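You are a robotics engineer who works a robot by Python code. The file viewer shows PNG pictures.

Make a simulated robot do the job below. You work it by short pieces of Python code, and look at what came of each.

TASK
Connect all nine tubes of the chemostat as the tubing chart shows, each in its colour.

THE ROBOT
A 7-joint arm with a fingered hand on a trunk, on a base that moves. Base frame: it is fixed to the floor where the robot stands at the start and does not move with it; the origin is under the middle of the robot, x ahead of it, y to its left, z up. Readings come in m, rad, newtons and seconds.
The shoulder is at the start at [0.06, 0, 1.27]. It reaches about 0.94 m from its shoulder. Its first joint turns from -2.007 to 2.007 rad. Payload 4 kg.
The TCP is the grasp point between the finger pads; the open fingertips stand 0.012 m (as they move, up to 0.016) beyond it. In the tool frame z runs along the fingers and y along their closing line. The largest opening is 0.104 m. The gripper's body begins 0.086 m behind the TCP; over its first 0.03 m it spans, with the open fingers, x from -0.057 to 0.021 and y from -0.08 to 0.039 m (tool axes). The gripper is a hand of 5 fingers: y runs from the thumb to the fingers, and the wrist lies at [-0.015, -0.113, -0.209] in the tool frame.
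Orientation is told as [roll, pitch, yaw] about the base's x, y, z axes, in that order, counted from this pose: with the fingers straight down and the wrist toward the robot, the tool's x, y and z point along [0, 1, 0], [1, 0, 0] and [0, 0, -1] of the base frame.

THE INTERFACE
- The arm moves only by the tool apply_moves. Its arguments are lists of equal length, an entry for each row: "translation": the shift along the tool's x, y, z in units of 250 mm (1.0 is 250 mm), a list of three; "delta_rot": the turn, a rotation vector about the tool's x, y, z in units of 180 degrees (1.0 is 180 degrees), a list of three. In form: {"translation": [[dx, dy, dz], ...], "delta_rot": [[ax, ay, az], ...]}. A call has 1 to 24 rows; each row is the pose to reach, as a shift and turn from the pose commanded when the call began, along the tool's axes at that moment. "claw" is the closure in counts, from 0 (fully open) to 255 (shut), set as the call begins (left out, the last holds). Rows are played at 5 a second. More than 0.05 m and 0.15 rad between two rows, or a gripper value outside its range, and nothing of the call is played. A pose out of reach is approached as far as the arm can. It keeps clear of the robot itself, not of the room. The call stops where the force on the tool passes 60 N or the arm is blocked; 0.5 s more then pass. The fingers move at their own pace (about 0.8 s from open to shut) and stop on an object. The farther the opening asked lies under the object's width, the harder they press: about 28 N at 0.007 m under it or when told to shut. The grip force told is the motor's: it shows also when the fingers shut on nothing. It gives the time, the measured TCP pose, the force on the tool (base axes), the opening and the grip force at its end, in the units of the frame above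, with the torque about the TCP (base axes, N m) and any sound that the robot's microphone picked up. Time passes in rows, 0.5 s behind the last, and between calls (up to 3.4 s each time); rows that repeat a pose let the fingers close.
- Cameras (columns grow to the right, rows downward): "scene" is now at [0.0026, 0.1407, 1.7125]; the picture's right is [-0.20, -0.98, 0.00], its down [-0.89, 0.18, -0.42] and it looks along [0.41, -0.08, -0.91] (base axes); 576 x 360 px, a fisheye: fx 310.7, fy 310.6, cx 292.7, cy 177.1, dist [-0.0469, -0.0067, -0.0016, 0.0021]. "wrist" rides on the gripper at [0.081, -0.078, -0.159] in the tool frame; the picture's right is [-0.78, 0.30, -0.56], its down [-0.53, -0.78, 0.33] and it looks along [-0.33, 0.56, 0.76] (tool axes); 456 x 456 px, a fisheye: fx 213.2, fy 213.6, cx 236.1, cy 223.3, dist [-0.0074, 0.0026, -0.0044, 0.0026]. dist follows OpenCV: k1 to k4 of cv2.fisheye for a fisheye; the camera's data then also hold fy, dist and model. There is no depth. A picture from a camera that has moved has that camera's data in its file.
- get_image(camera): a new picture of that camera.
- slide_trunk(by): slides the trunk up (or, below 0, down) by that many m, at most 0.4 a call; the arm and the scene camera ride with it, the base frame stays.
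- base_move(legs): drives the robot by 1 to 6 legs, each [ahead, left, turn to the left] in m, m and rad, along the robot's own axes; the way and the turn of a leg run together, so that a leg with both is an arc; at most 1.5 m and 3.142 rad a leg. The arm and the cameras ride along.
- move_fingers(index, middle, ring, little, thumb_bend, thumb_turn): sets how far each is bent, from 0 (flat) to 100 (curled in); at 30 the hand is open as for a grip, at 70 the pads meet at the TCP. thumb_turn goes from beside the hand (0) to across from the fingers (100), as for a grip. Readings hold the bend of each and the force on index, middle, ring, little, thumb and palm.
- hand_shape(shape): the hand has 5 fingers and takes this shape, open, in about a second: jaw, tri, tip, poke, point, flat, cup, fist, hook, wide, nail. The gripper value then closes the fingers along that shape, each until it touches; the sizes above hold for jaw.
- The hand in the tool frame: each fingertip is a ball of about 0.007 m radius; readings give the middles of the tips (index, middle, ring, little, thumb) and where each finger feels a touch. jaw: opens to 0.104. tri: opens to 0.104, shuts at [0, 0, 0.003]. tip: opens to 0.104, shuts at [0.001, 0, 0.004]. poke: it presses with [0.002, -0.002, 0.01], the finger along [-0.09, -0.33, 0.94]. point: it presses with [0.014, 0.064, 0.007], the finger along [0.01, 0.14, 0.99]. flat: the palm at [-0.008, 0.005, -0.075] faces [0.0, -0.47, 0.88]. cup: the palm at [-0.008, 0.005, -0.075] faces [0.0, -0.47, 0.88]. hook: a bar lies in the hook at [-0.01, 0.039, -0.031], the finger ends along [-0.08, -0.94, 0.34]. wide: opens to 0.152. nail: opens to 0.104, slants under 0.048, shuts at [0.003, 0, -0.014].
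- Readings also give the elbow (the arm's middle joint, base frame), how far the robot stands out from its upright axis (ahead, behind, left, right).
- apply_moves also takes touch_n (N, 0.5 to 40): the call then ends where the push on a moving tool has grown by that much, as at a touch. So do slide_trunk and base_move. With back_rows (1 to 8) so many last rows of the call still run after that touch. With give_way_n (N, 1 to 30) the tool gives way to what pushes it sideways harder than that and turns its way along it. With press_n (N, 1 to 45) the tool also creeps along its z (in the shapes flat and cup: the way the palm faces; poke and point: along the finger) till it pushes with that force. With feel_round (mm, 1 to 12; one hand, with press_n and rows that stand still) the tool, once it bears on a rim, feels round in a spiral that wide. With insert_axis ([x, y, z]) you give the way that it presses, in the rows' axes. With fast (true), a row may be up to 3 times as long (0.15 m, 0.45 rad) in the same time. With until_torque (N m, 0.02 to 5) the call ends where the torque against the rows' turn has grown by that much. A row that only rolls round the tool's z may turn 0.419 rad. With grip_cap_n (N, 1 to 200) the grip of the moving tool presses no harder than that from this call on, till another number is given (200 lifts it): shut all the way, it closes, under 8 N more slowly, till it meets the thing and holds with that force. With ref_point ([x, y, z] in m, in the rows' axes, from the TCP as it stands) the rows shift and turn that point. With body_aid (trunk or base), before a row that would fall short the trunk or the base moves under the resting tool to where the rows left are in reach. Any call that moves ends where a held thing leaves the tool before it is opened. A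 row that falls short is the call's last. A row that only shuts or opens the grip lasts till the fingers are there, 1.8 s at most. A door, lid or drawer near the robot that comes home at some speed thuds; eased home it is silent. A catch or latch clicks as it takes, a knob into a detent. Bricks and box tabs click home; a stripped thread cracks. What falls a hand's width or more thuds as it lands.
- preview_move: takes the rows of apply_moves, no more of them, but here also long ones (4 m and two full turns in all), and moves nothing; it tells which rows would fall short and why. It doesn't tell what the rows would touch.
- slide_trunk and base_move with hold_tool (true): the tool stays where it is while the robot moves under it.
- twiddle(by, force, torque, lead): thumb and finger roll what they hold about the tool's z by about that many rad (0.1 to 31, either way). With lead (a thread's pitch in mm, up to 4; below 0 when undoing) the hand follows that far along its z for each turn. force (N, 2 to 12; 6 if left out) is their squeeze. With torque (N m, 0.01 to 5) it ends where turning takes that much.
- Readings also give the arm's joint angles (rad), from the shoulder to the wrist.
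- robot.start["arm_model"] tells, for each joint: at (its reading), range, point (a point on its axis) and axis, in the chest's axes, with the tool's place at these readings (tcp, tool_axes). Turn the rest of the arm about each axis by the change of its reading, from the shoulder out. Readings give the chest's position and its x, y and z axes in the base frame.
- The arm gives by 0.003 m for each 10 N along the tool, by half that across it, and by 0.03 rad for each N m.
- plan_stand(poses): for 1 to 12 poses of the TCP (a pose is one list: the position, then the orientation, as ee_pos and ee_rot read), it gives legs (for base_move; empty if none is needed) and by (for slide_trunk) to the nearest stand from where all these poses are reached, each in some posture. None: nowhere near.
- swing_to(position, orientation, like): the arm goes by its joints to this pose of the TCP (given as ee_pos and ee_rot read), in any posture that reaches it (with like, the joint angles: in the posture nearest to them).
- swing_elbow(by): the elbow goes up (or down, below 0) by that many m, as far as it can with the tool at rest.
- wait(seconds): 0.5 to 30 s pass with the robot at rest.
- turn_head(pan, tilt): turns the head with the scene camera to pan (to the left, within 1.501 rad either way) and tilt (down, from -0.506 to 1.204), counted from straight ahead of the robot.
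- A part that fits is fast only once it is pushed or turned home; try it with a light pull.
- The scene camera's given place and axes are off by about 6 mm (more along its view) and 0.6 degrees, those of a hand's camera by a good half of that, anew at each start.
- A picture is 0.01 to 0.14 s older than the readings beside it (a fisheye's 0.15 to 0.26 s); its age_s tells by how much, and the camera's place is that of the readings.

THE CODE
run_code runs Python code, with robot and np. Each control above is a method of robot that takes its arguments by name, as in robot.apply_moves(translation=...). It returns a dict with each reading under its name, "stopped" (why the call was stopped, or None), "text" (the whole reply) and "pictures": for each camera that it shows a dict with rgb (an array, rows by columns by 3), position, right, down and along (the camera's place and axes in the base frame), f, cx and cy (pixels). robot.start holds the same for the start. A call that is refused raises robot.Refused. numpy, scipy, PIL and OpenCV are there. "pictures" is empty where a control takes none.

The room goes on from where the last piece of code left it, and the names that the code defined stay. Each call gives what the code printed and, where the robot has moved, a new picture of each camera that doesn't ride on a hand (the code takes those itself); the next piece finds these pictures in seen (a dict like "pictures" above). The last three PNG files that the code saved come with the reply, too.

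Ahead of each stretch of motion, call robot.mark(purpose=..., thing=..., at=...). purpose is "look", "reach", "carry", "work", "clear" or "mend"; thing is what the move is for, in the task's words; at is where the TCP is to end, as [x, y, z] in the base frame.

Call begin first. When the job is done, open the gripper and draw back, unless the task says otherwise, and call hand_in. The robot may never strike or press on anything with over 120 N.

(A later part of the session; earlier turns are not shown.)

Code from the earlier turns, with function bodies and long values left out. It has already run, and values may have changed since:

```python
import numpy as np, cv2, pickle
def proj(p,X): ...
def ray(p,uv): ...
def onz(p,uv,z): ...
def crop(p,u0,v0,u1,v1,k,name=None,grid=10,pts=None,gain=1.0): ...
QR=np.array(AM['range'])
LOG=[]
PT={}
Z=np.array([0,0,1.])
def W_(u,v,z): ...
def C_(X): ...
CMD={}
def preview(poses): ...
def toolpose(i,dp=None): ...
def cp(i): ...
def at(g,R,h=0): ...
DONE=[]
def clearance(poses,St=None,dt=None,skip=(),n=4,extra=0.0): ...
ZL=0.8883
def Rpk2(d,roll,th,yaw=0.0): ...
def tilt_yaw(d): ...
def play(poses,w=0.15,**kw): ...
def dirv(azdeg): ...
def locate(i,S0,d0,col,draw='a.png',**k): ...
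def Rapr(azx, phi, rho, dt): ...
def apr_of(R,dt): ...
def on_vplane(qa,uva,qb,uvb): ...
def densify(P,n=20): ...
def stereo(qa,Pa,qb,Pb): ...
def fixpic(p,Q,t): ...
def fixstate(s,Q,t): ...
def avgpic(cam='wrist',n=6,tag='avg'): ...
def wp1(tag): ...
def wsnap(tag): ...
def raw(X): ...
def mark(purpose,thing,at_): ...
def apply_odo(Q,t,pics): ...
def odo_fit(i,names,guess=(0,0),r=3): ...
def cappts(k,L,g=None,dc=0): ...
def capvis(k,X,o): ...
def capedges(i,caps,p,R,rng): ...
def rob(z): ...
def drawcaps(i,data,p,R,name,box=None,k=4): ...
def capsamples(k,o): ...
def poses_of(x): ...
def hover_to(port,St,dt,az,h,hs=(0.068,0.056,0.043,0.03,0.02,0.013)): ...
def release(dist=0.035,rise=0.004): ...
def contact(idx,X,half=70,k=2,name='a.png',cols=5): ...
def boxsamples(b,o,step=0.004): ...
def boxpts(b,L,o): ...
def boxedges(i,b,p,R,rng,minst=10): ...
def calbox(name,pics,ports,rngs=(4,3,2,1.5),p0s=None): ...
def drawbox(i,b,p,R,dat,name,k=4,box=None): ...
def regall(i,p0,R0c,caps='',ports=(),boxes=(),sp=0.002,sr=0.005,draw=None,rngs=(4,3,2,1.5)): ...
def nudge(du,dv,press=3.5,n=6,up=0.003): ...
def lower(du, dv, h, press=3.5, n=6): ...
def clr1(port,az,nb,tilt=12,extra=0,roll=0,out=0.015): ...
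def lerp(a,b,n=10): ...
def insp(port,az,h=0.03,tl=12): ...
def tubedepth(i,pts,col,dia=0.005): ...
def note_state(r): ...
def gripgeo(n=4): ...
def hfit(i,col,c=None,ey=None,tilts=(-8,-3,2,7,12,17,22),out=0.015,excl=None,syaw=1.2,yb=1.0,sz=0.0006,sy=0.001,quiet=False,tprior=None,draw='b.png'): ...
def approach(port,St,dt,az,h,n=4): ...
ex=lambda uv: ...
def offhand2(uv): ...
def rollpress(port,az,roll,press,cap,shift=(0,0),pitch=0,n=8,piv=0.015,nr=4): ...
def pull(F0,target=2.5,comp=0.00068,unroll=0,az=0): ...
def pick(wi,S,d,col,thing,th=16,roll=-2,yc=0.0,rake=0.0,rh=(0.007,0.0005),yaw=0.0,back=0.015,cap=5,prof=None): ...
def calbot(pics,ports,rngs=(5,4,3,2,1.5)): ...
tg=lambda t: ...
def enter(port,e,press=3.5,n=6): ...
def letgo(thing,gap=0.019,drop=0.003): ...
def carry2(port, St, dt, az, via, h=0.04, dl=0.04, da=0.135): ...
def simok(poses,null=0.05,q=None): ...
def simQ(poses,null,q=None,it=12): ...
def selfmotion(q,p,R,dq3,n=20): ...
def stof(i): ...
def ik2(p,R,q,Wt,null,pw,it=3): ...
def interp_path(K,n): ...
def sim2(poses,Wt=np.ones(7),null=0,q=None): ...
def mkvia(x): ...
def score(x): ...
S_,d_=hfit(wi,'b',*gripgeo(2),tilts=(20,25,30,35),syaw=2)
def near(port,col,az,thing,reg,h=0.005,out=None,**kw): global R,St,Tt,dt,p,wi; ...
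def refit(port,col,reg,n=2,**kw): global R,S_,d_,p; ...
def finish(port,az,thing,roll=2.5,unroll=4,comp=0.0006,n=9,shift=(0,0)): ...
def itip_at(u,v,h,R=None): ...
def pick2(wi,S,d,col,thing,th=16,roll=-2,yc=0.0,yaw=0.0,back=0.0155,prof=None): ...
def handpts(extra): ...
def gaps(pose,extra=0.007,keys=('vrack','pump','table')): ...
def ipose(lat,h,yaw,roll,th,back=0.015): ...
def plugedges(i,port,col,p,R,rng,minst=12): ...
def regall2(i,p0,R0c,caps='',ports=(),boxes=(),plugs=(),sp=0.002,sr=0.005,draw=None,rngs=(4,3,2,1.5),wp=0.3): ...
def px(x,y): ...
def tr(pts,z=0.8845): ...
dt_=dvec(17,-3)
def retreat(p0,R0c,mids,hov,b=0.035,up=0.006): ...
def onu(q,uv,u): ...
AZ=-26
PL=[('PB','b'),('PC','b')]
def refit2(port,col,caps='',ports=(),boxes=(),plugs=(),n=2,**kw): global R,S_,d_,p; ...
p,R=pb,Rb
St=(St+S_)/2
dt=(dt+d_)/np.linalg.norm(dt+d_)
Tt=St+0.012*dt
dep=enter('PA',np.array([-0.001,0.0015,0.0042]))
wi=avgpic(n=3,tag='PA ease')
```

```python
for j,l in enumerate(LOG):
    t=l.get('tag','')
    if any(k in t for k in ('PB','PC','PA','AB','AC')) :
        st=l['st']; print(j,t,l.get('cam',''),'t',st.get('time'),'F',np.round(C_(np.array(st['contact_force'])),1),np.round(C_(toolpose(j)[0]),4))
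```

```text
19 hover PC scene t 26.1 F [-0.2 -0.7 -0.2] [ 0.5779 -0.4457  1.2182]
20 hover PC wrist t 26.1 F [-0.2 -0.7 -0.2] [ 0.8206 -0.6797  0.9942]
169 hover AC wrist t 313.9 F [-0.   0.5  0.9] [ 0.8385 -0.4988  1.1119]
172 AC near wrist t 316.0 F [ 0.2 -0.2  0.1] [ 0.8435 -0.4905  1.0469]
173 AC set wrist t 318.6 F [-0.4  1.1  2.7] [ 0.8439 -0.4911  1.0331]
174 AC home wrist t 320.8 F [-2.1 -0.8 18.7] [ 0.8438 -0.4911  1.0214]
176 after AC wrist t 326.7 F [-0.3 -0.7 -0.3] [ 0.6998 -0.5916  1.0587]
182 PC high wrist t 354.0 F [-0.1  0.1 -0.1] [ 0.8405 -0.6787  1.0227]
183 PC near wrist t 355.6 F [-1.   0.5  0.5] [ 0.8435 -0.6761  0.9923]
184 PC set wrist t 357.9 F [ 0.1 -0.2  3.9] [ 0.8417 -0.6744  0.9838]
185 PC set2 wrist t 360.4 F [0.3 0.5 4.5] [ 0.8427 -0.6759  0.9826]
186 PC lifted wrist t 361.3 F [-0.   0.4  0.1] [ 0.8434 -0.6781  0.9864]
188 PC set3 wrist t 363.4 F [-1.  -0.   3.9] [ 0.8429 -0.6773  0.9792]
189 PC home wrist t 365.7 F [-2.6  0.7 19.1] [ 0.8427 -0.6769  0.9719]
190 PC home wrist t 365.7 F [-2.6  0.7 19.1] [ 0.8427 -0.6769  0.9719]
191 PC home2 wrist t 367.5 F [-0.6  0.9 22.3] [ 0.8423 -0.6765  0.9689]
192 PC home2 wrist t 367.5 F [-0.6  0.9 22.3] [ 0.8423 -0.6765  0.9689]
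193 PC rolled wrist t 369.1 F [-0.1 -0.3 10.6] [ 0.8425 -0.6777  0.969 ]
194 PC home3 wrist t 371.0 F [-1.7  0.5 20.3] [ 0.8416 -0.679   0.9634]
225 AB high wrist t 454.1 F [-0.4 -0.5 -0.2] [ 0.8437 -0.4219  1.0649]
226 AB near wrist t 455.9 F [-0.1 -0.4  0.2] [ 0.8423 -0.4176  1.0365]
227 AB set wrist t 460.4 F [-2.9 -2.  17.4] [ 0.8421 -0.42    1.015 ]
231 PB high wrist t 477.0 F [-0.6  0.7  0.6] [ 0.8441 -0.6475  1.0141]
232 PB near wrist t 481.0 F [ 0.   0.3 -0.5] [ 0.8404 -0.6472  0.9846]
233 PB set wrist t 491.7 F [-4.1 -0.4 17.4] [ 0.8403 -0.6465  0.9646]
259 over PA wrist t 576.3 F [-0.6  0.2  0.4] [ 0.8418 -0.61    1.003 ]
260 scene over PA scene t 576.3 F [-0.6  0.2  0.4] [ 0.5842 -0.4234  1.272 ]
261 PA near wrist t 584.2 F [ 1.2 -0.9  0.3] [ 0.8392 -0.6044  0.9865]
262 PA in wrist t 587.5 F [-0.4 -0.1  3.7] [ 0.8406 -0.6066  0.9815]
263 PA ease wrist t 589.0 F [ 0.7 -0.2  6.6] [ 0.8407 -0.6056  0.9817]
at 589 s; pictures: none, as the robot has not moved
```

```python
import io,contextlib
def again(j,port,plugs=(),tl=(8,12,16)):
    st=LOG[j]['st']; ft=np.array(st['fingertips']); ey=ft[0]-ft[4]; ey/=np.linalg.norm(ey); t=st.get('touch')
    c=(np.array(t[0])+np.array(t[4]))/2 if t and t[0] is not None and t[4] is not None else (ft[0]+ft[4])/2+np.array([0,0,0.001])
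    with contextlib.redirect_stdout(io.StringIO()):
        pp,RR=regall2(j,*toolpose(j)[:2],'BC',(),['air'],plugs)
        S1,d1=hfit(j,'b',c,ey,tilts=tl,draw=None)
    print(j,LOG[j]['tag'],'tip-port',np.round(C_(pp+RR@(S1+0.012*d1)-PT[port])*1000,1),'dir',np.round(C_(RR@d1),3),'tilt/yaw',np.round(tilt_yaw(d1),1),'tip',np.round((S1+0.012*d1)*1000,1),'grip-port',np.round(C_(pp+RR@c-PT[port])*1000,1),'ey',np.round(ey,3))
for j in (182,183,184,185,186,188,189): again(j,'PC')
for j in (231,232,233): again(j,'PB',[('PC','b')])
for j in (259,261,262,263): again(j,'PA',[('PC','b')])
```

```text
182 PC high tip-port [-3.7 -2.2 40.6] dir [-0.089 -0.028 -0.996] tilt/yaw [14.5 -3.6] tip [30.8 -4.8 -6.2] grip-port [-2.2 -0.1 69.6] ey [0.03  0.996 0.082]
183 PC near tip-port [4.  2.6 8.8] dir [ 0.065  0.042 -0.997] tilt/yaw [17.4 -2.7] tip [30.2 -4.2 -4.7] grip-port [ 0.9  2.1 37.7] ey [0.03  0.996 0.082]
184 PC set tip-port [0.2 1.2 0.5] dir [ 0.019 -0.006 -1.   ] tilt/yaw [16.8 -4.8] tip [29.8 -4.9 -5.9] grip-port [-1.8  3.5 28.1] ey [0.102 0.992 0.08 ]
185 PC set2 tip-port [1.2 3.3 0.9] dir [-0.007  0.075 -0.997] tilt/yaw [16.3  0.4] tip [29.4 -2.  -6. ] grip-port [ 0.3  2.9 29. ] ey [-0.014  1.     0.009]
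186 PC lifted tip-port [2.9 0.7 3.9] dir [ 0.035  0.048 -0.998] tilt/yaw [18.8 -1.5] tip [30.2 -2.8 -4.6] grip-port [ 0.6  0.7 32.1] ey [0.049 0.995 0.085]
188 PC set3 tip-port [-1.1 -0.9 -2.5] dir [-0.086  0.019 -0.996] tilt/yaw [11.5 -2.1] tip [30.2 -3.6 -8.2] grip-port [ 0.   0.4 24.3] ey [0.024 0.999 0.042]
189 PC home tip-port [-5.1 -2.2 -6.8] dir [-0.212 -0.108 -0.971] tilt/yaw [ 2.  -7.9] tip [ 28.3  -5.6 -12.7] grip-port [-0.3  1.8 19.7] ey [0.149 0.981 0.12 ]
231 PB high tip-port [ 7.8 -5.4 33.3] dir [ 0.18  -0.143 -0.973] tilt/yaw [30.3 -5.4] tip [26.1 -5.7  0.1] grip-port [ 3.5  0.1 59.4] ey [0.03  0.996 0.087]
232 PB near tip-port [ 1.2 -0.7  5.1] dir [ 0.042 -0.012 -0.999] tilt/yaw [31.5 -5.3] tip [25.7 -5.7  0.7] grip-port [ 0.4  1.3 32.6] ey [0.03  0.996 0.087]
233 PB set tip-port [ -6.8   2.1 -11.5] dir [-0.292  0.121 -0.949] tilt/yaw [  9.9 -11.8] tip [27.5 -8.2 -7.5] grip-port [ 1.   0.6 13.7] ey [0.202 0.977 0.07 ]
259 over PA tip-port [-0.5 -0.8 22.5] dir [-0.044  0.052 -0.998] tilt/yaw [13.  -0.9] tip [29.3 -2.8 -7.7] grip-port [ 0.1 -0.6 49.1] ey [0.071 0.997 0.04 ]
261 PA near tip-port [-2.2  2.4  4.3] dir [-0.042  0.008 -0.999] tilt/yaw [10.6 -0.8] tip [29.3 -2.5 -8.2] grip-port [-1.7  3.2 31. ] ey [0.071 0.997 0.04 ]
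262 PA in tip-port [-2.5  0.4 -1.1] dir [-0.112  0.003 -0.994] tilt/yaw [ 7.4 -2.9] tip [ 29.7  -3.6 -10.2] grip-port [ 0.1  1.  25.4] ey [0.097 0.995 0.04 ]
263 PA ease tip-port [-2.3  0.4 -1. ] dir [-0.078 -0.011 -0.997] tilt/yaw [ 9.3 -5.2] tip [28.6 -4.6 -9.5] grip-port [-0.5  1.8 25.2] ey [0.124 0.987 0.102]
at 589 s; pictures: none, as the robot has not moved
```

```python
r=finish('PA',AZ,'blue tube in AIR PUMP A',roll=2,n=9)
wi=avgpic(n=3,tag='PA home'); crop(cp(wi),100,100,340,360,4,'w.png',grid=50,gain=1.1); again(wi,'PA',[('PC','b')]); print(DONE)
```

```text
t 591.0 uvz [ 0.8418 -0.6053  0.9712] F(uvz) [-0.7 -0.5 18.4] w 0.0067 g 23.9 ff [20.3, 0.1, 0.0, 0.1, 22.1, 0.0] q [ 0.5   1.24 -0.22  1.58 -0.79 -1.37 -1.  ] stop None ['mean force: [-0.84, -0.34, 15.32]', 'touch: [[0.0026, 0.0061, -0.0143], -, -, -, [-0.0002, -0.0075, -0.0159]]']
sank 11.1 [0.0029, 0.0103, -0.0137] [-0.0011, -0.0107, -0.016] M about grip uvz [ 0.064 -0.054  0.01 ] heard None
264 PA home tip-port [ 0.3 -1.7 -8.7] dir [ 0.01  -0.13  -0.991] tilt/yaw [ 16.4 -11.1] tip [25.4 -6.8 -7.3] grip-port [-0.1  2.9 17. ] ey [0.186 0.977 0.107]
['OUT2', 'FC', 'AC', 'PC', 'IN2', 'GLU', 'AB', 'PB', 'FB', 'OUT1']
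at 591 s; pictures: scene, w.png
```

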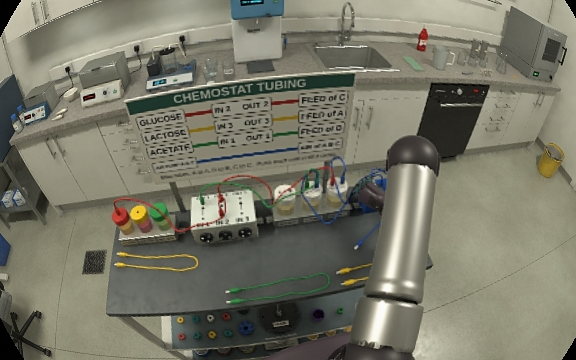

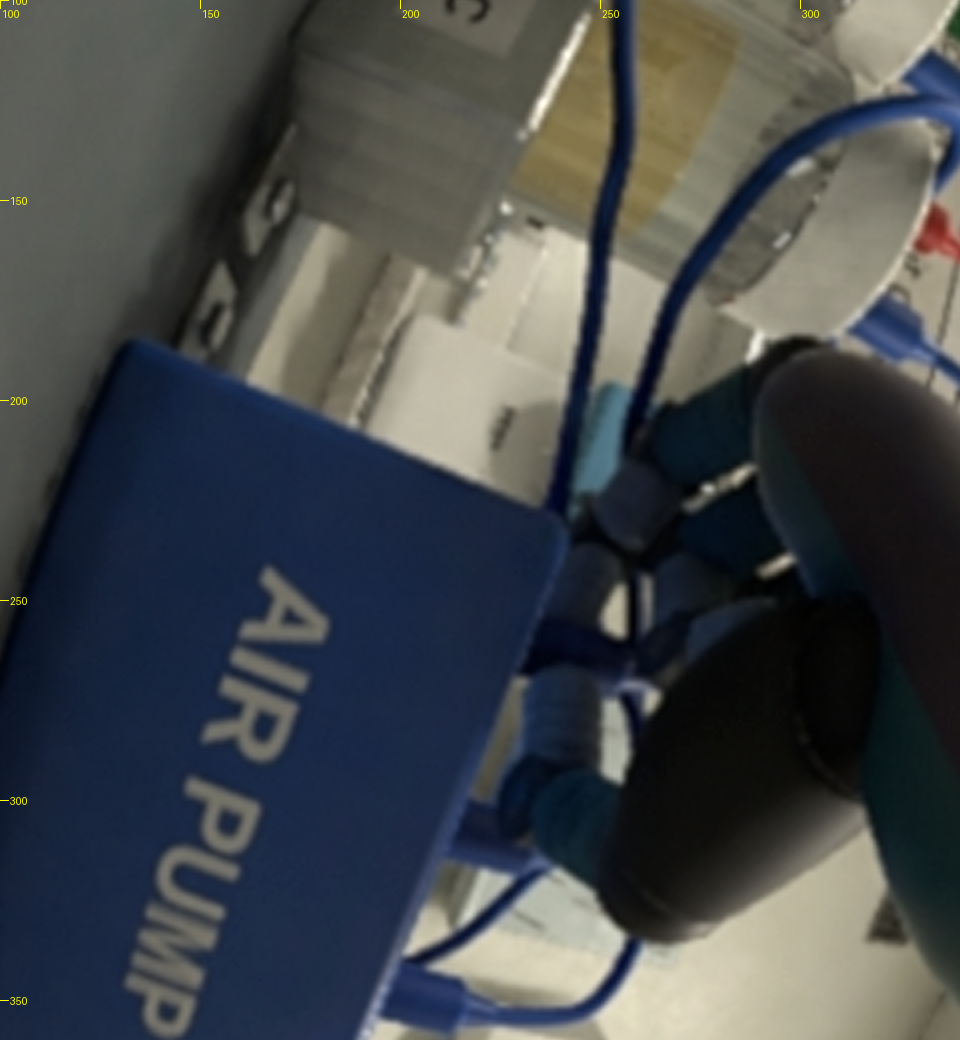

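```python
r=finish('PA',AZ,'blue tube in AIR PUMP A',roll=2.5,n=7,shift=(0.0,-0.0015),unroll=5)
wi=avgpic(n=3,tag='PA home2'); crop(cp(wi),100,100,340,360,4,'w.png',grid=50,gain=1.1); again(wi,'PA',[('PC','b')]); print(DONE)
```

```text
t 592.6 uvz [ 0.8414 -0.6071  0.9665] F(uvz) [-2.1  0.9 19.2] w 0.0068 g 23.9 ff [21.4, 0.0, 0.1, 0.1, 22.1, 0.1] q [ 0.52  1.27 -0.21  1.56 -0.79 -1.4  -0.97] stop None ['mean force: [-1.71, 0.37, 16.74]', 'touch: [[0.0028, 0.0067, -0.0141], -, -, -, [-0.0004, -0.0062, -0.0155]]', 'heard: snap']
sank 4.8 [0.0029, 0.0103, -0.0137] [-0.0008, -0.0114, -0.0168] M about grip uvz [ 0.034 -0.077  0.003] heard snap
t 594.1 uvz [ 0.8409 -0.6065  0.9712] F(uvz) [-1.7  2.1 -1.9] w 0.0064 g 9.3 ff [10.3, 0.0, 0.0, 0.0, 9.6, 0.0] q [ 0.48  1.23 -0.24  1.6  -0.79 -1.34 -1.02] stop None ['mean force: [-1.88, 0.61, -1.7]', 'touch: [[0.0041, 0.0048, -0.0137], -, -, -, [0.0017, -0.0068, -0.0143]]']
   err mm [ 0.9  3.4 -8.7] mrad [ 3.5 -1.2 -4.5]
rose 4.7 None mean F [-1.88, 0.61, -1.7] [0.0043, 0.0101, -0.0129]
265 PA home2 tip-port [-0.5  0.6 -2.9] dir [-0.065 -0.033 -0.997] tilt/yaw [10.2 -5.3] tip [ 20.4  -2.1 -10.4] grip-port [ 0.1  0.9 15. ] ey [0.093 0.992 0.089]
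['OUT2', 'FC', 'AC', 'PC', 'IN2', 'GLU', 'AB', 'PB', 'FB', 'OUT1', 'PA']
at 594 s; pictures: scene, w.png
```

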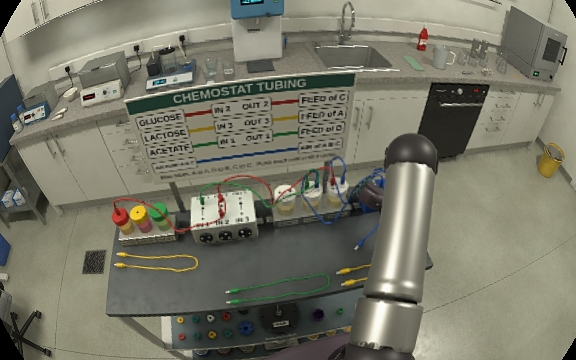

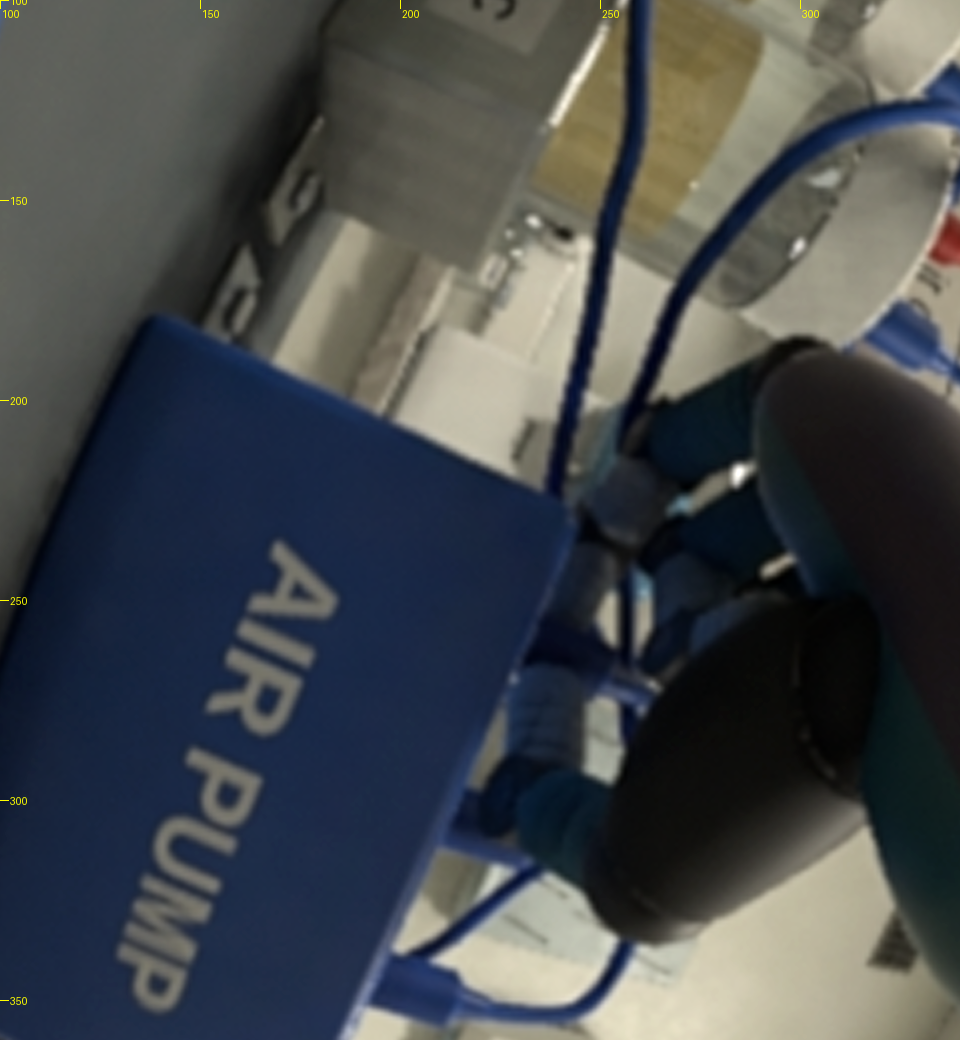

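```python
crop(cp(wi),0,0,456,456,2,'w.png',gain=1.3)
crop(cp(259),60,240,300,420,5,'a.png',gain=1.4)
si=avgpic('scene',n=3,tag='scene PA done'); crop(cp(si),330,150,410,290,8,'b.png',grid=10,gain=1.2)
```

```text
at 594 s; pictures: w.png, a.png, b.png
```

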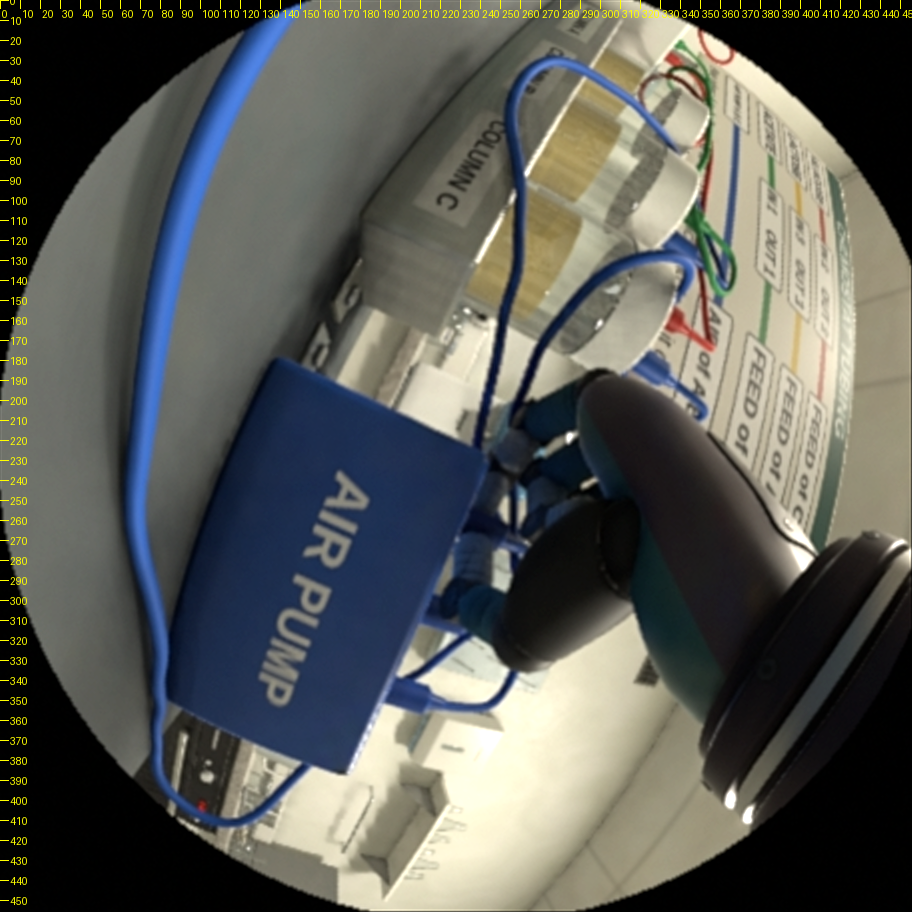

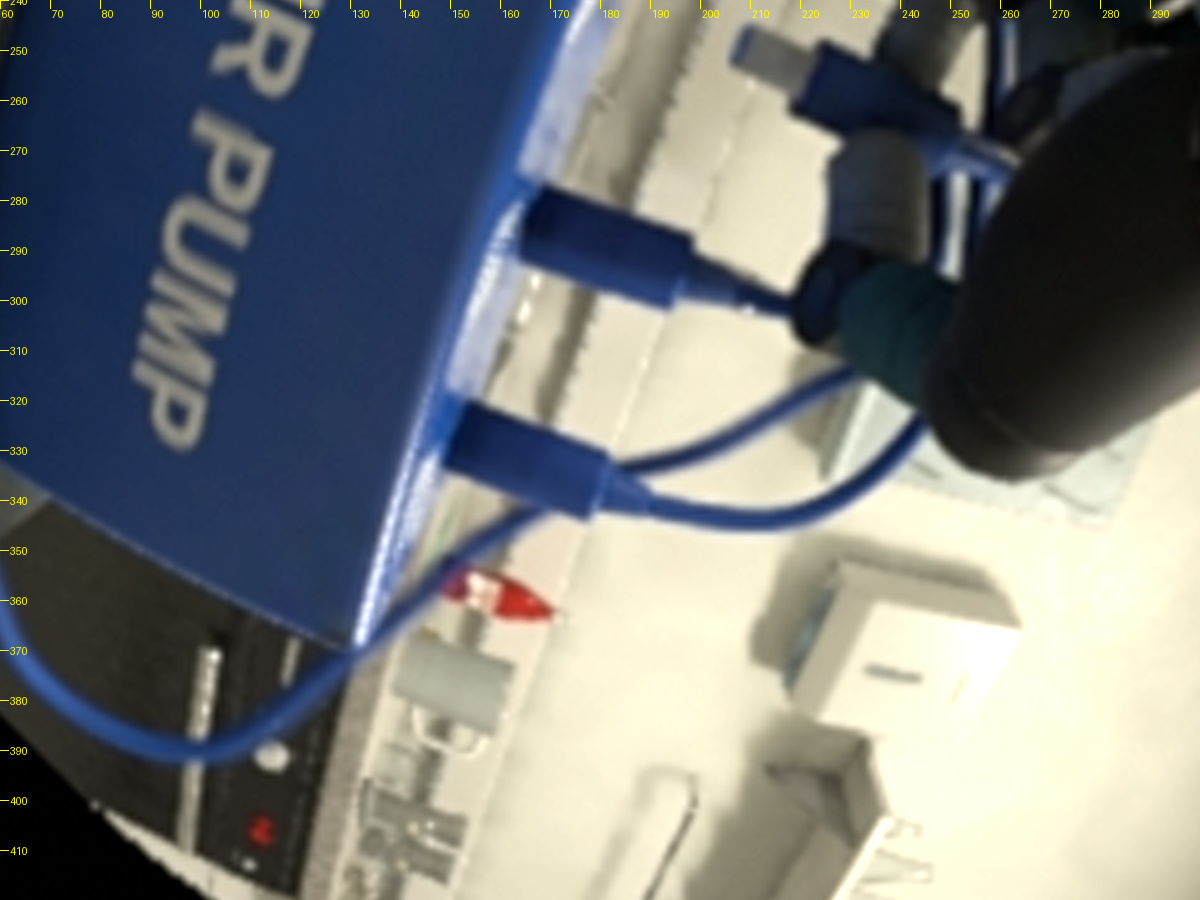

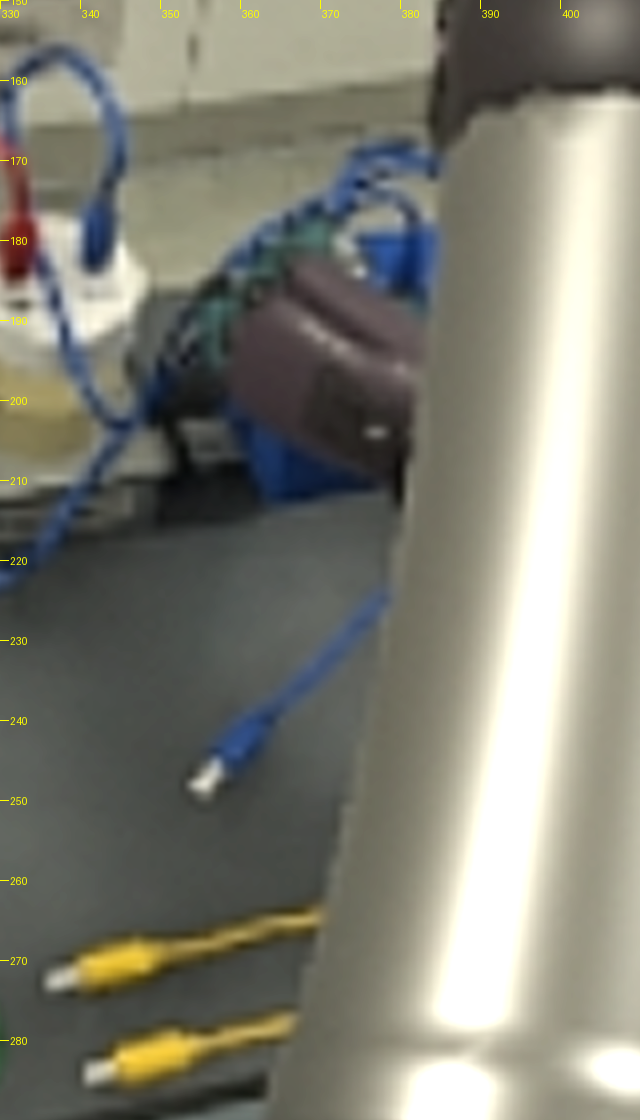

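```python
q=cp(si)
P_=np.array([C_(np.ravel(onz(q,np.array((330+x/8,150+y/8)),0.8885))) for x,y in [(196,790),(219,762),(268,716),(385,597)]]); print(np.round(P_[:,:2],4))
dd=P_[0]-P_[2]; az_=np.degrees(np.arctan2(dd[1],dd[0])); print(az_)
S=W_(P_[1,0],P_[1,1],ZL); d=dirv(az_); col='b'
Rp=Rpk2(d,-1,17); g=S-0.016*d; g[2]=0.8888
hov=at(g-0.0028*Rp[:,1]*[1,1,0],Rp,0.027); print(np.round(apr_of(Rp,dt_),1),np.round(apr_of(CMD['R'],dt_),1))
p0,R0c=CMD['p']-0.003*Z,CMD['R'].copy()
mids=[(0.745,-0.565,0.99,152,78,0),(0.69,-0.54,0.975,143,42,0)]
ps=retreat(p0,R0c,mids,hov); print(len(ps)); clearance(ps,n=6); Q,e=sim2(ps); print(np.round(Q[::2],2),e)
print([np.round(C_(a+b@np.array([0.081,-0.078,-0.159])),3).tolist() for a,b in ps])
```

```text
[[ 0.6568 -0.5042]
 [ 0.667  -0.517 ]
 [ 0.6829 -0.5431]
 [ 0.7267 -0.6111]]
123.74318572083632
[126.7   0.1   1.9] [ -37.3   85.6 -168.3]
18
clearance: ['plug PA/ttip row0 3mm', 'air/tprox row0 10mm', 'table/cam row0 16mm', 'vC/ipip row0 22mm', 'plug PB/tip_ row0 23mm', 'plug AC/ipip row0 32mm']
[[ 0.48  1.23 -0.24  1.6  -0.79 -1.34 -1.02]
 [ 0.48  1.19 -0.24  1.74 -0.78 -1.41 -1.08]
 [ 0.45  1.02 -0.28  1.92 -0.87 -1.27 -0.91]
 [ 0.42  0.9  -0.31  1.99 -0.99 -1.1  -0.67]
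 [ 0.41  0.84 -0.32  2.   -1.15 -0.94 -0.38]
 [ 0.4   0.82 -0.32  1.95 -1.38 -0.84 -0.  ]
 [ 0.4   0.86 -0.33  1.86 -1.6  -0.86  0.38]
 [ 0.41  0.95 -0.35  1.75 -1.74 -0.95  0.69]
 [ 0.44  1.05 -0.36  1.64 -1.81 -1.05  0.92]
 [ 0.45  1.1  -0.36  1.59 -1.82 -1.1   1.01]] 3.2630890922265325e-12
[[0.641, -0.592, 0.925], [0.618, -0.582, 0.928], [0.588, -0.566, 0.953], [0.572, -0.556, 0.977], [0.558, -0.546, 0.999], [0.547, -0.536, 1.017], [0.54, -0.528, 1.033], [0.536, -0.522, 1.048], [0.536, -0.518, 1.061], [0.539, -0.516, 1.072], [0.544, -0.517, 1.081], [0.551, -0.519, 1.086], [0.558, -0.523, 1.089], [0.566, -0.528, 1.088], [0.574, -0.535, 1.085], [0.581, -0.542, 1.081], [0.586, -0.546, 1.078], [0.589, -0.549, 1.076]]
at 594 s; pictures: none, as the robot has not moved
```

```python
print(QR[4]); preview(ps)
p0,R0c=letgo('blue tube in AIR PUMP A',gap=0.018)
ps=retreat(p0,R0c,mids,hov)
r=play(ps[:6],w=0.5); wm=avgpic(n=2,tag='back from PA'); crop(cp(wm),0,0,456,456,2,'b.png',gain=1.2)
mark('reach','blue tube',at(g,Rp)[0])
r=play(ps[6:],w=0.7); print(np.round(r['joint angles'],2))
wi=avgpic(n=3,tag='hover b2a'); crop(cp(wi),0,0,456,456,2,'w.png')
S,d=locate(wi,S,d,col,rng=0.012,daz=18,sz=0.0007,sd_=0.06); print(C_(S),C_(d))
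```

```text
[-2.8623  2.8623]
18 rows; every row is in reach
fingertips at the last pose, as now bent (base frame): [[0.827, -0.234, 0.915], [0.841, -0.258, 0.956], [0.854, -0.27, 0.956], [0.864, -0.28, 0.959], [0.816, -0.254, 0.916]]
t 595.2 uvz [ 0.8426 -0.6073  0.969 ] F(uvz) [-0.3 -0.3  1.2] w 0.0199 g 0.1 ff [0.0, 0.0, 0.0, 0.0, 0.0, 0.0] q [ 0.48  1.23 -0.24  1.6  -0.78 -1.34 -1.02] stop None []
   err mm [ 1.7 -0.8  1. ] mrad [ 1.8 -2.2 -0.1]
t 597.0 uvz [ 0.7383 -0.5616  0.9823] F(uvz) [0.7 0.2 0. ] w 0.0191 g 0.1 ff [0.0, 0.0, 0.0, 0.0, 0.1, 0.0] q [ 0.42  0.91 -0.31  1.98 -0.99 -1.1  -0.67] stop None []
   err mm [ 1.  -0.  -1.4] mrad [-4.7  1.9  1.4]
t 599.8 uvz [ 0.6732 -0.5301  0.9017] F(uvz) [-0.6 -0.4  0.5] w 0.0191 g 0.0 ff [0.1, 0.1, 0.0, 0.0, 0.0, 0.1] q [ 0.44  1.11 -0.38  1.59 -1.81 -1.11  1.  ] stop None []
   err mm [-0.2 -0.4  0.5] mrad [-3.3 -2.2  4.6]
[ 0.44  1.11 -0.38  1.59 -1.81 -1.11  1.  ]
search score 1.34
lying S [ 0.6631 -0.5183  0.8872] az 125.5 el -3.8 cost 0.29
[ 0.6631 -0.5183  0.8872] [-0.5798  0.8121 -0.0659]
at 600 s; pictures: scene, b.png, w.png, a.png
```

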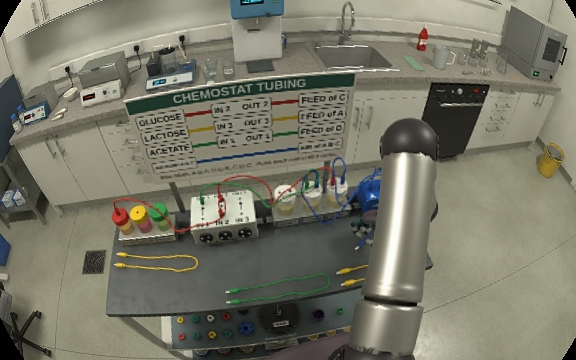

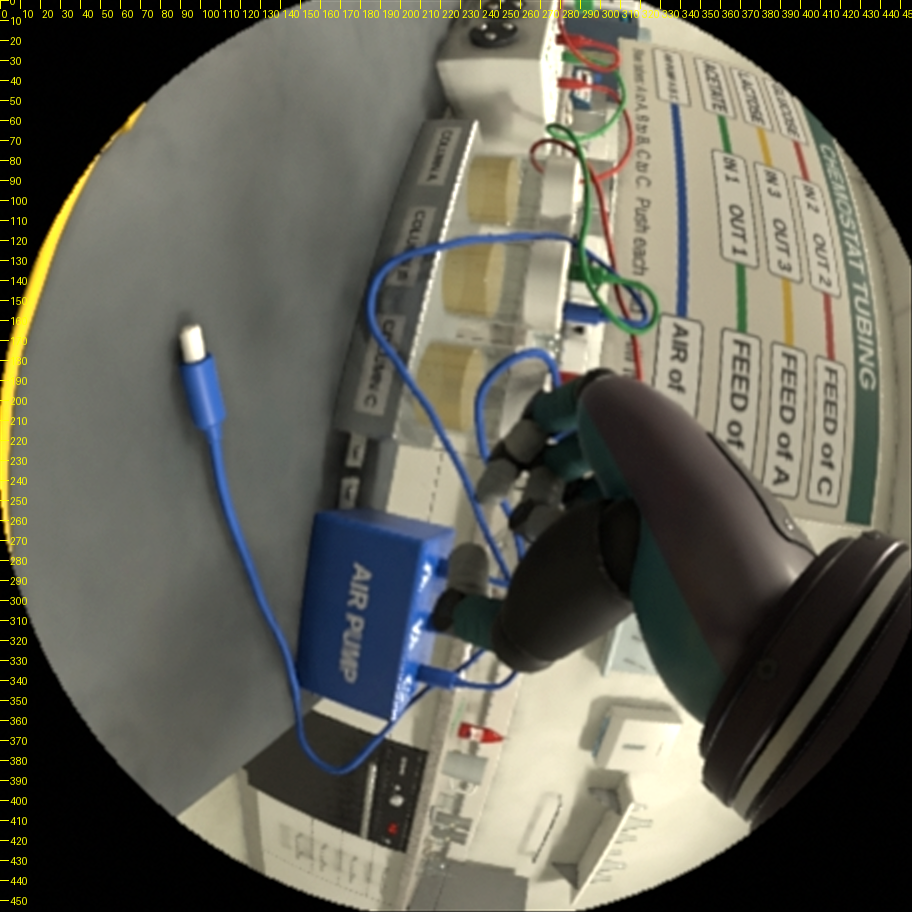

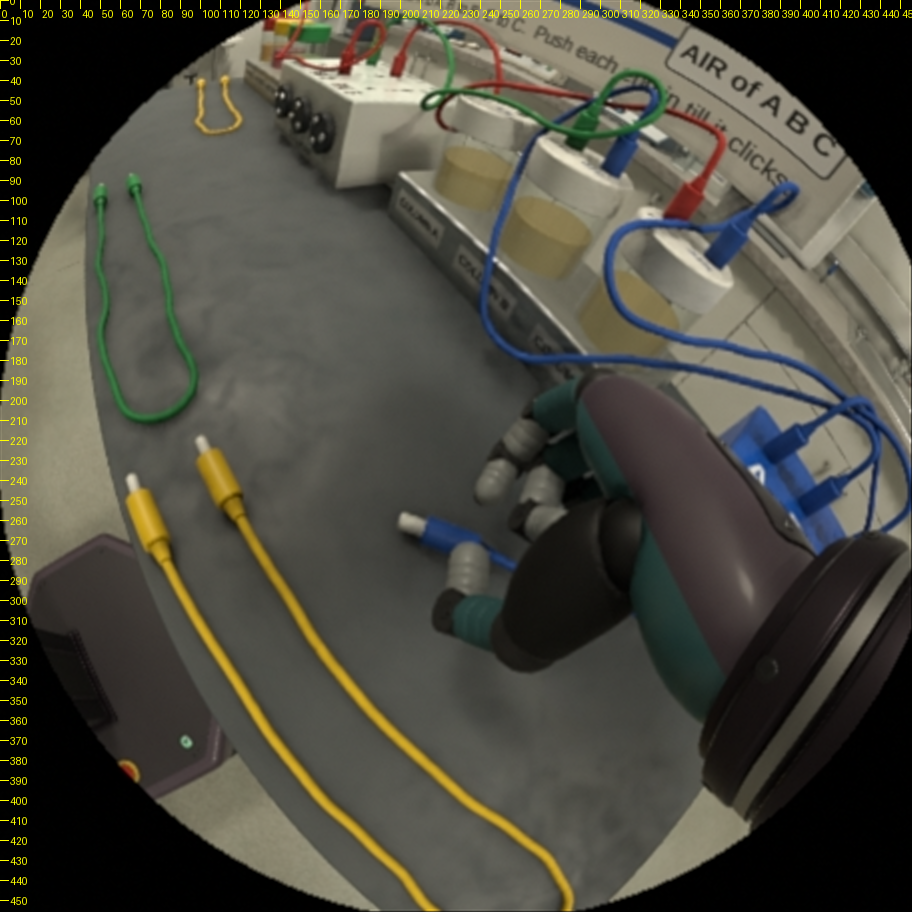

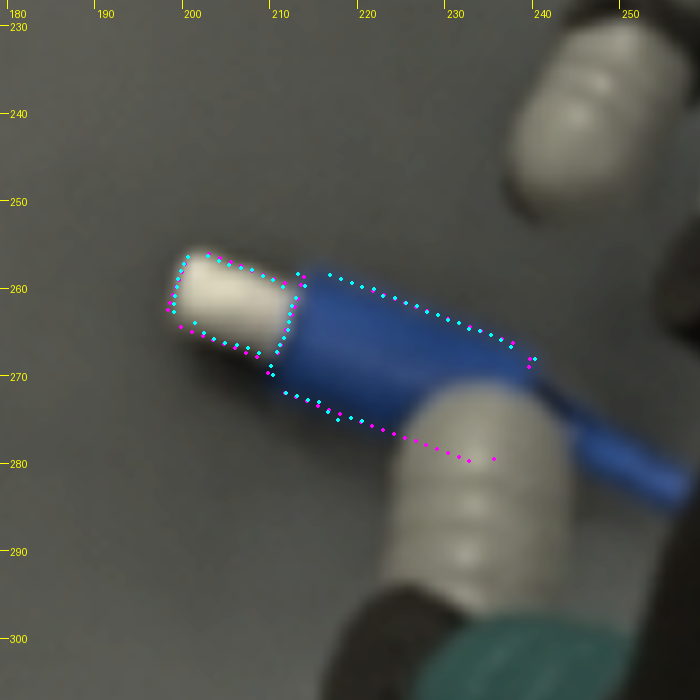

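```python
crop(cp(wi),350,170,456,290,9,'a.png',grid=10,gain=1.3)
crop(cp(wm),180,240,290,380,7,'b.png',grid=10,gain=1.3)
si=avgpic('scene',n=3,tag='scene hover b2a'); crop(cp(si),330,150,400,250,10,'w.png',grid=10,gain=1.2)
```

```text
at 600 s; pictures: a.png, b.png, w.png
```

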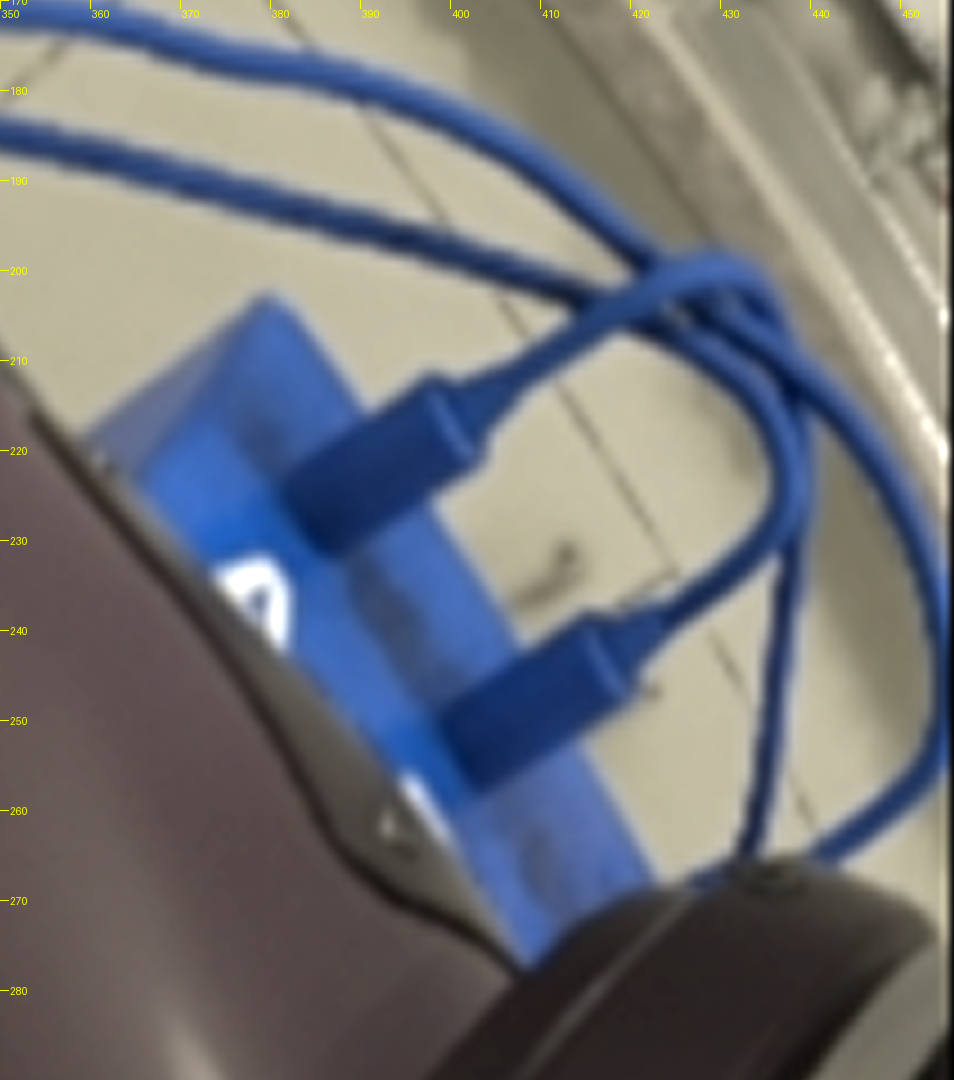

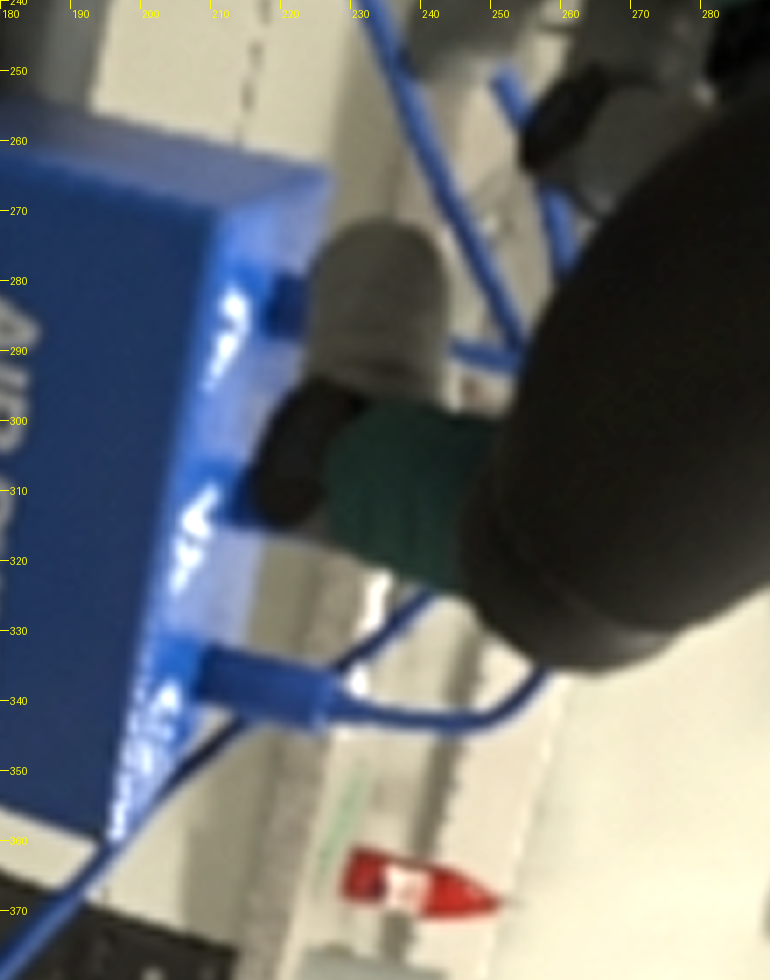

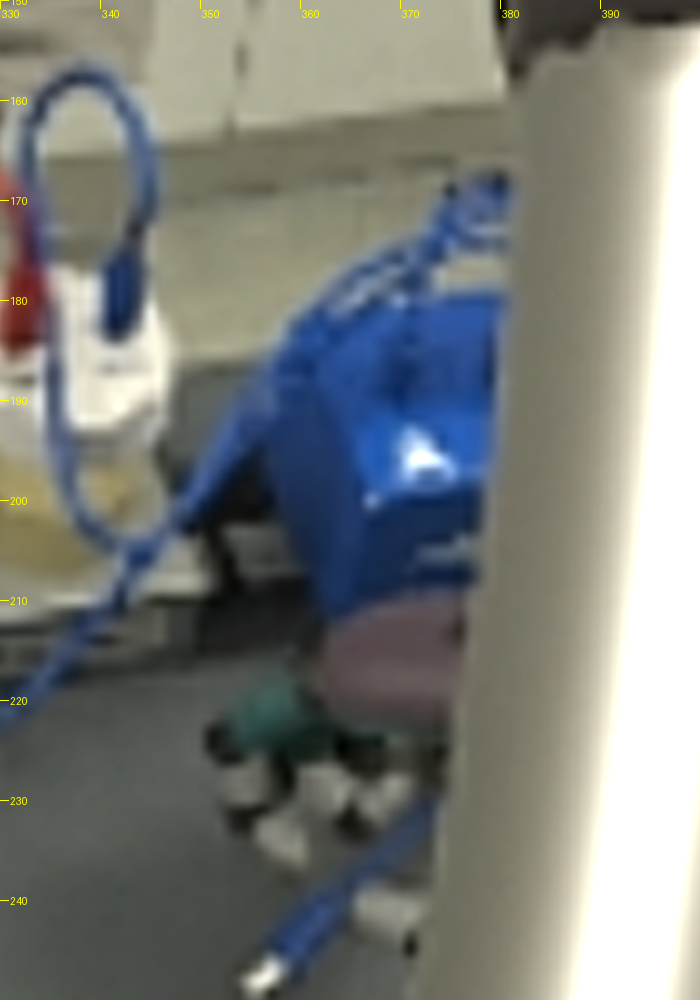

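```python
crop(cp(si),245,165,325,225,12,'a.png',grid=10,gain=1.0)
crop(cp(wi),200,10,340,100,8,'b.png',grid=10,gain=1.0)
crop(cp(wm),250,40,340,180,7,'w.png',grid=10,gain=1.0)
```

```text
at 600 s; pictures: a.png, b.png, w.png
```

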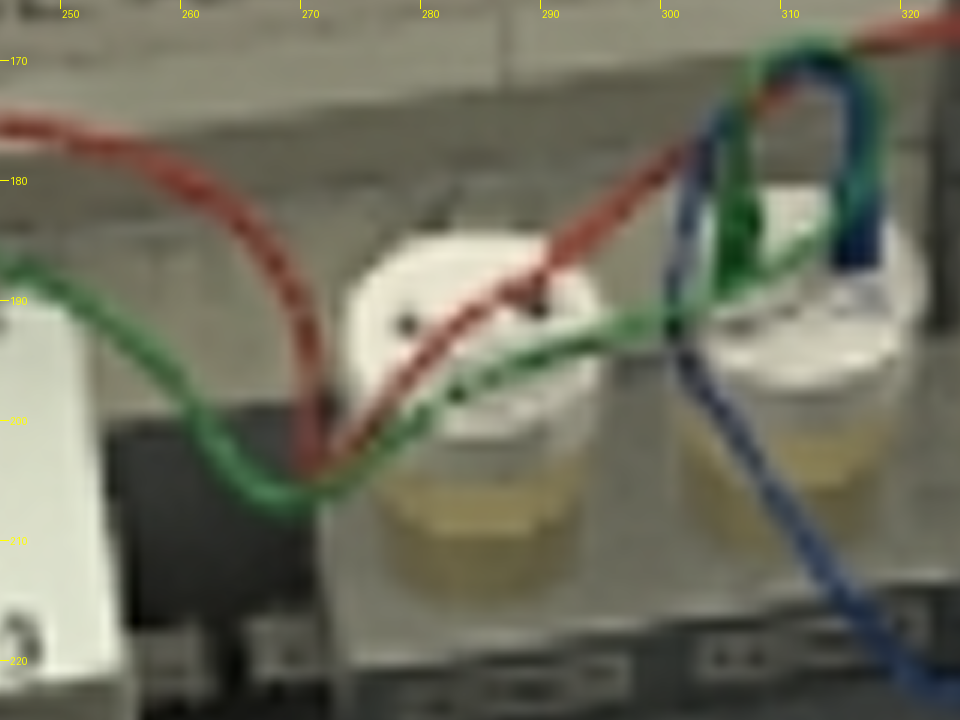

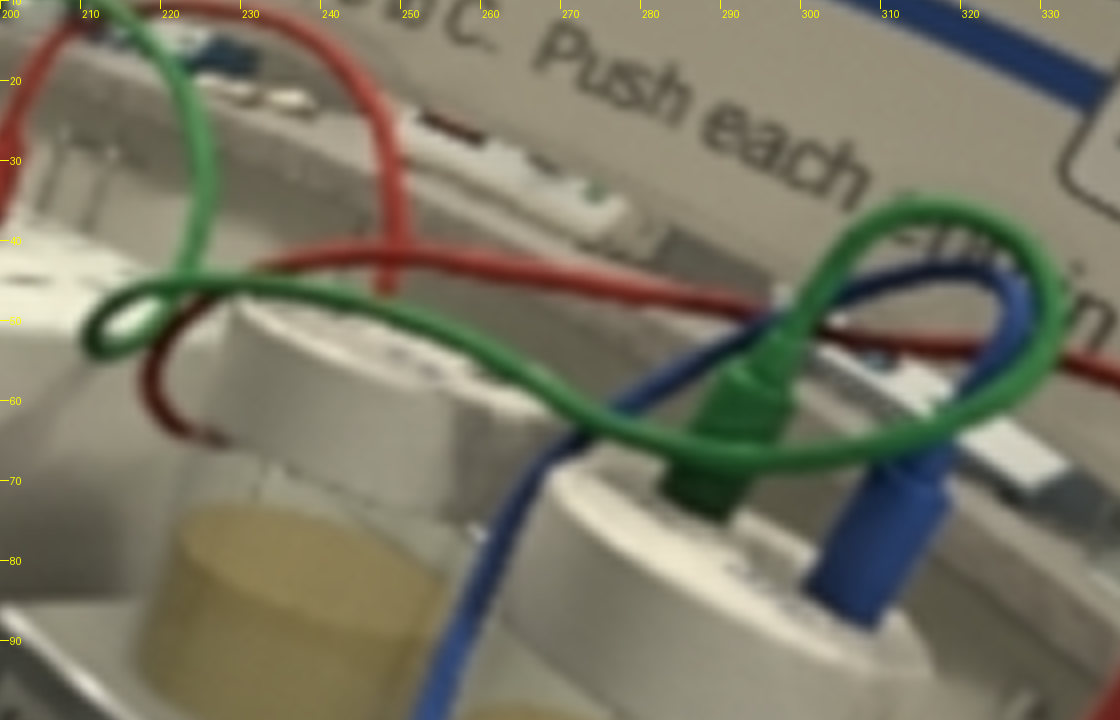

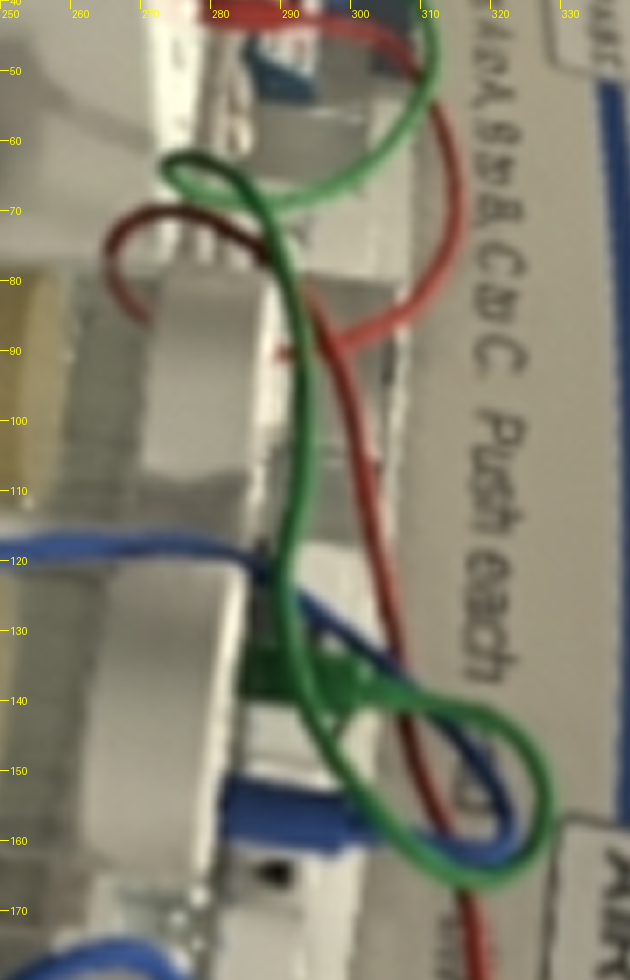

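```python
def trace3(iA,ptsA,others,zr=(0.95,1.10)):
    # ptsA: pixels along the tube in picture iA; others: {i: polyline pixels}
    qa=cp(iA); o=np.array(qa['position']); out=[]
    for uv in ptsA:
        rr=ray(qa,np.array(uv,float))[0]; best=None
        for z in np.arange(zr[0],zr[1],0.001):
            X=o+rr*(z-o[2])/rr[2]; c=0
            for i,pl in others.items():
                pl=np.array(pl,float); pp=np.vstack([np.linspace(a,b,20) for a,b in zip(pl[:-1],pl[1:])])
                c+=np.min(np.linalg.norm(pp-proj(cp(i),X)[0],axis=1))**2
            if best is None or c<best[0]: best=(c,X)
        out.append(best[1]); print(np.round(C_(best[1]),3),'res %.1f'%np.sqrt(best[0]))
    return np.array(out)
sA=lambda L:[(245+x/12,165+y/12) for x,y in L]; sB=lambda L:[(200+x/8,10+y/8) for x,y in L]; sW=lambda L:[(250+x/7,40+y/7) for x,y in L]
print('red'); TR=trace3(si,sA([(330,465),(380,415),(430,355),(480,305),(540,270),(610,215),(680,160)]),{wi:sB([(190,430),(155,400),(160,345),(210,298),(270,266),(360,252),(480,262),(620,285),(760,310),(900,345)]),wm:sW([(115,270),(120,230),(170,213),(230,228),(275,258),(320,320),(345,385),(365,480),(385,590),(410,740)])})
print('green'); TG=trace3(si,sA([(290,497),(350,470),(420,420),(490,378),(560,350),(630,325),(720,295),(800,255)]),{wi:sB([(90,345),(105,305),(160,287),(260,285),(380,310),(480,352),(560,400),(650,445),(760,460),(880,445),(980,405)]),wm:sW([(170,168),(210,165),(255,200),(285,260),(303,350),(305,460),(288,570),(295,660),(330,750),(385,830)])})
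print('ports in scene px',[np.round((proj(cp(si),PT[k])[0]-(245,165))*12) for k in('FA','AA')])
```

```text
red
[ 0.822 -0.28   0.965] res 0.5
[ 0.806 -0.292  1.   ] res 1.3
[ 0.812 -0.306  1.013] res 1.0
[ 0.82 -0.32  1.02] res 0.9
[ 0.824 -0.335  1.025] res 0.6
[ 0.833 -0.355  1.031] res 0.7
[ 0.843 -0.374  1.037] res 0.5
green
[ 0.801 -0.268  0.98 ] res 0.4
[ 0.795 -0.282  0.994] res 0.8
[ 0.8   -0.301  1.004] res 1.3
[ 0.805 -0.319  1.009] res 1.1
[ 0.809 -0.337  1.011] res 0.8
[ 0.813 -0.356  1.012] res 0.9
[ 0.819 -0.38   1.012] res 1.5
[ 0.822 -0.401  1.019] res 1.6
ports in scene px [array([412., 325.]), array([539., 307.])]
at 600 s; pictures: none, as the robot has not moved
```

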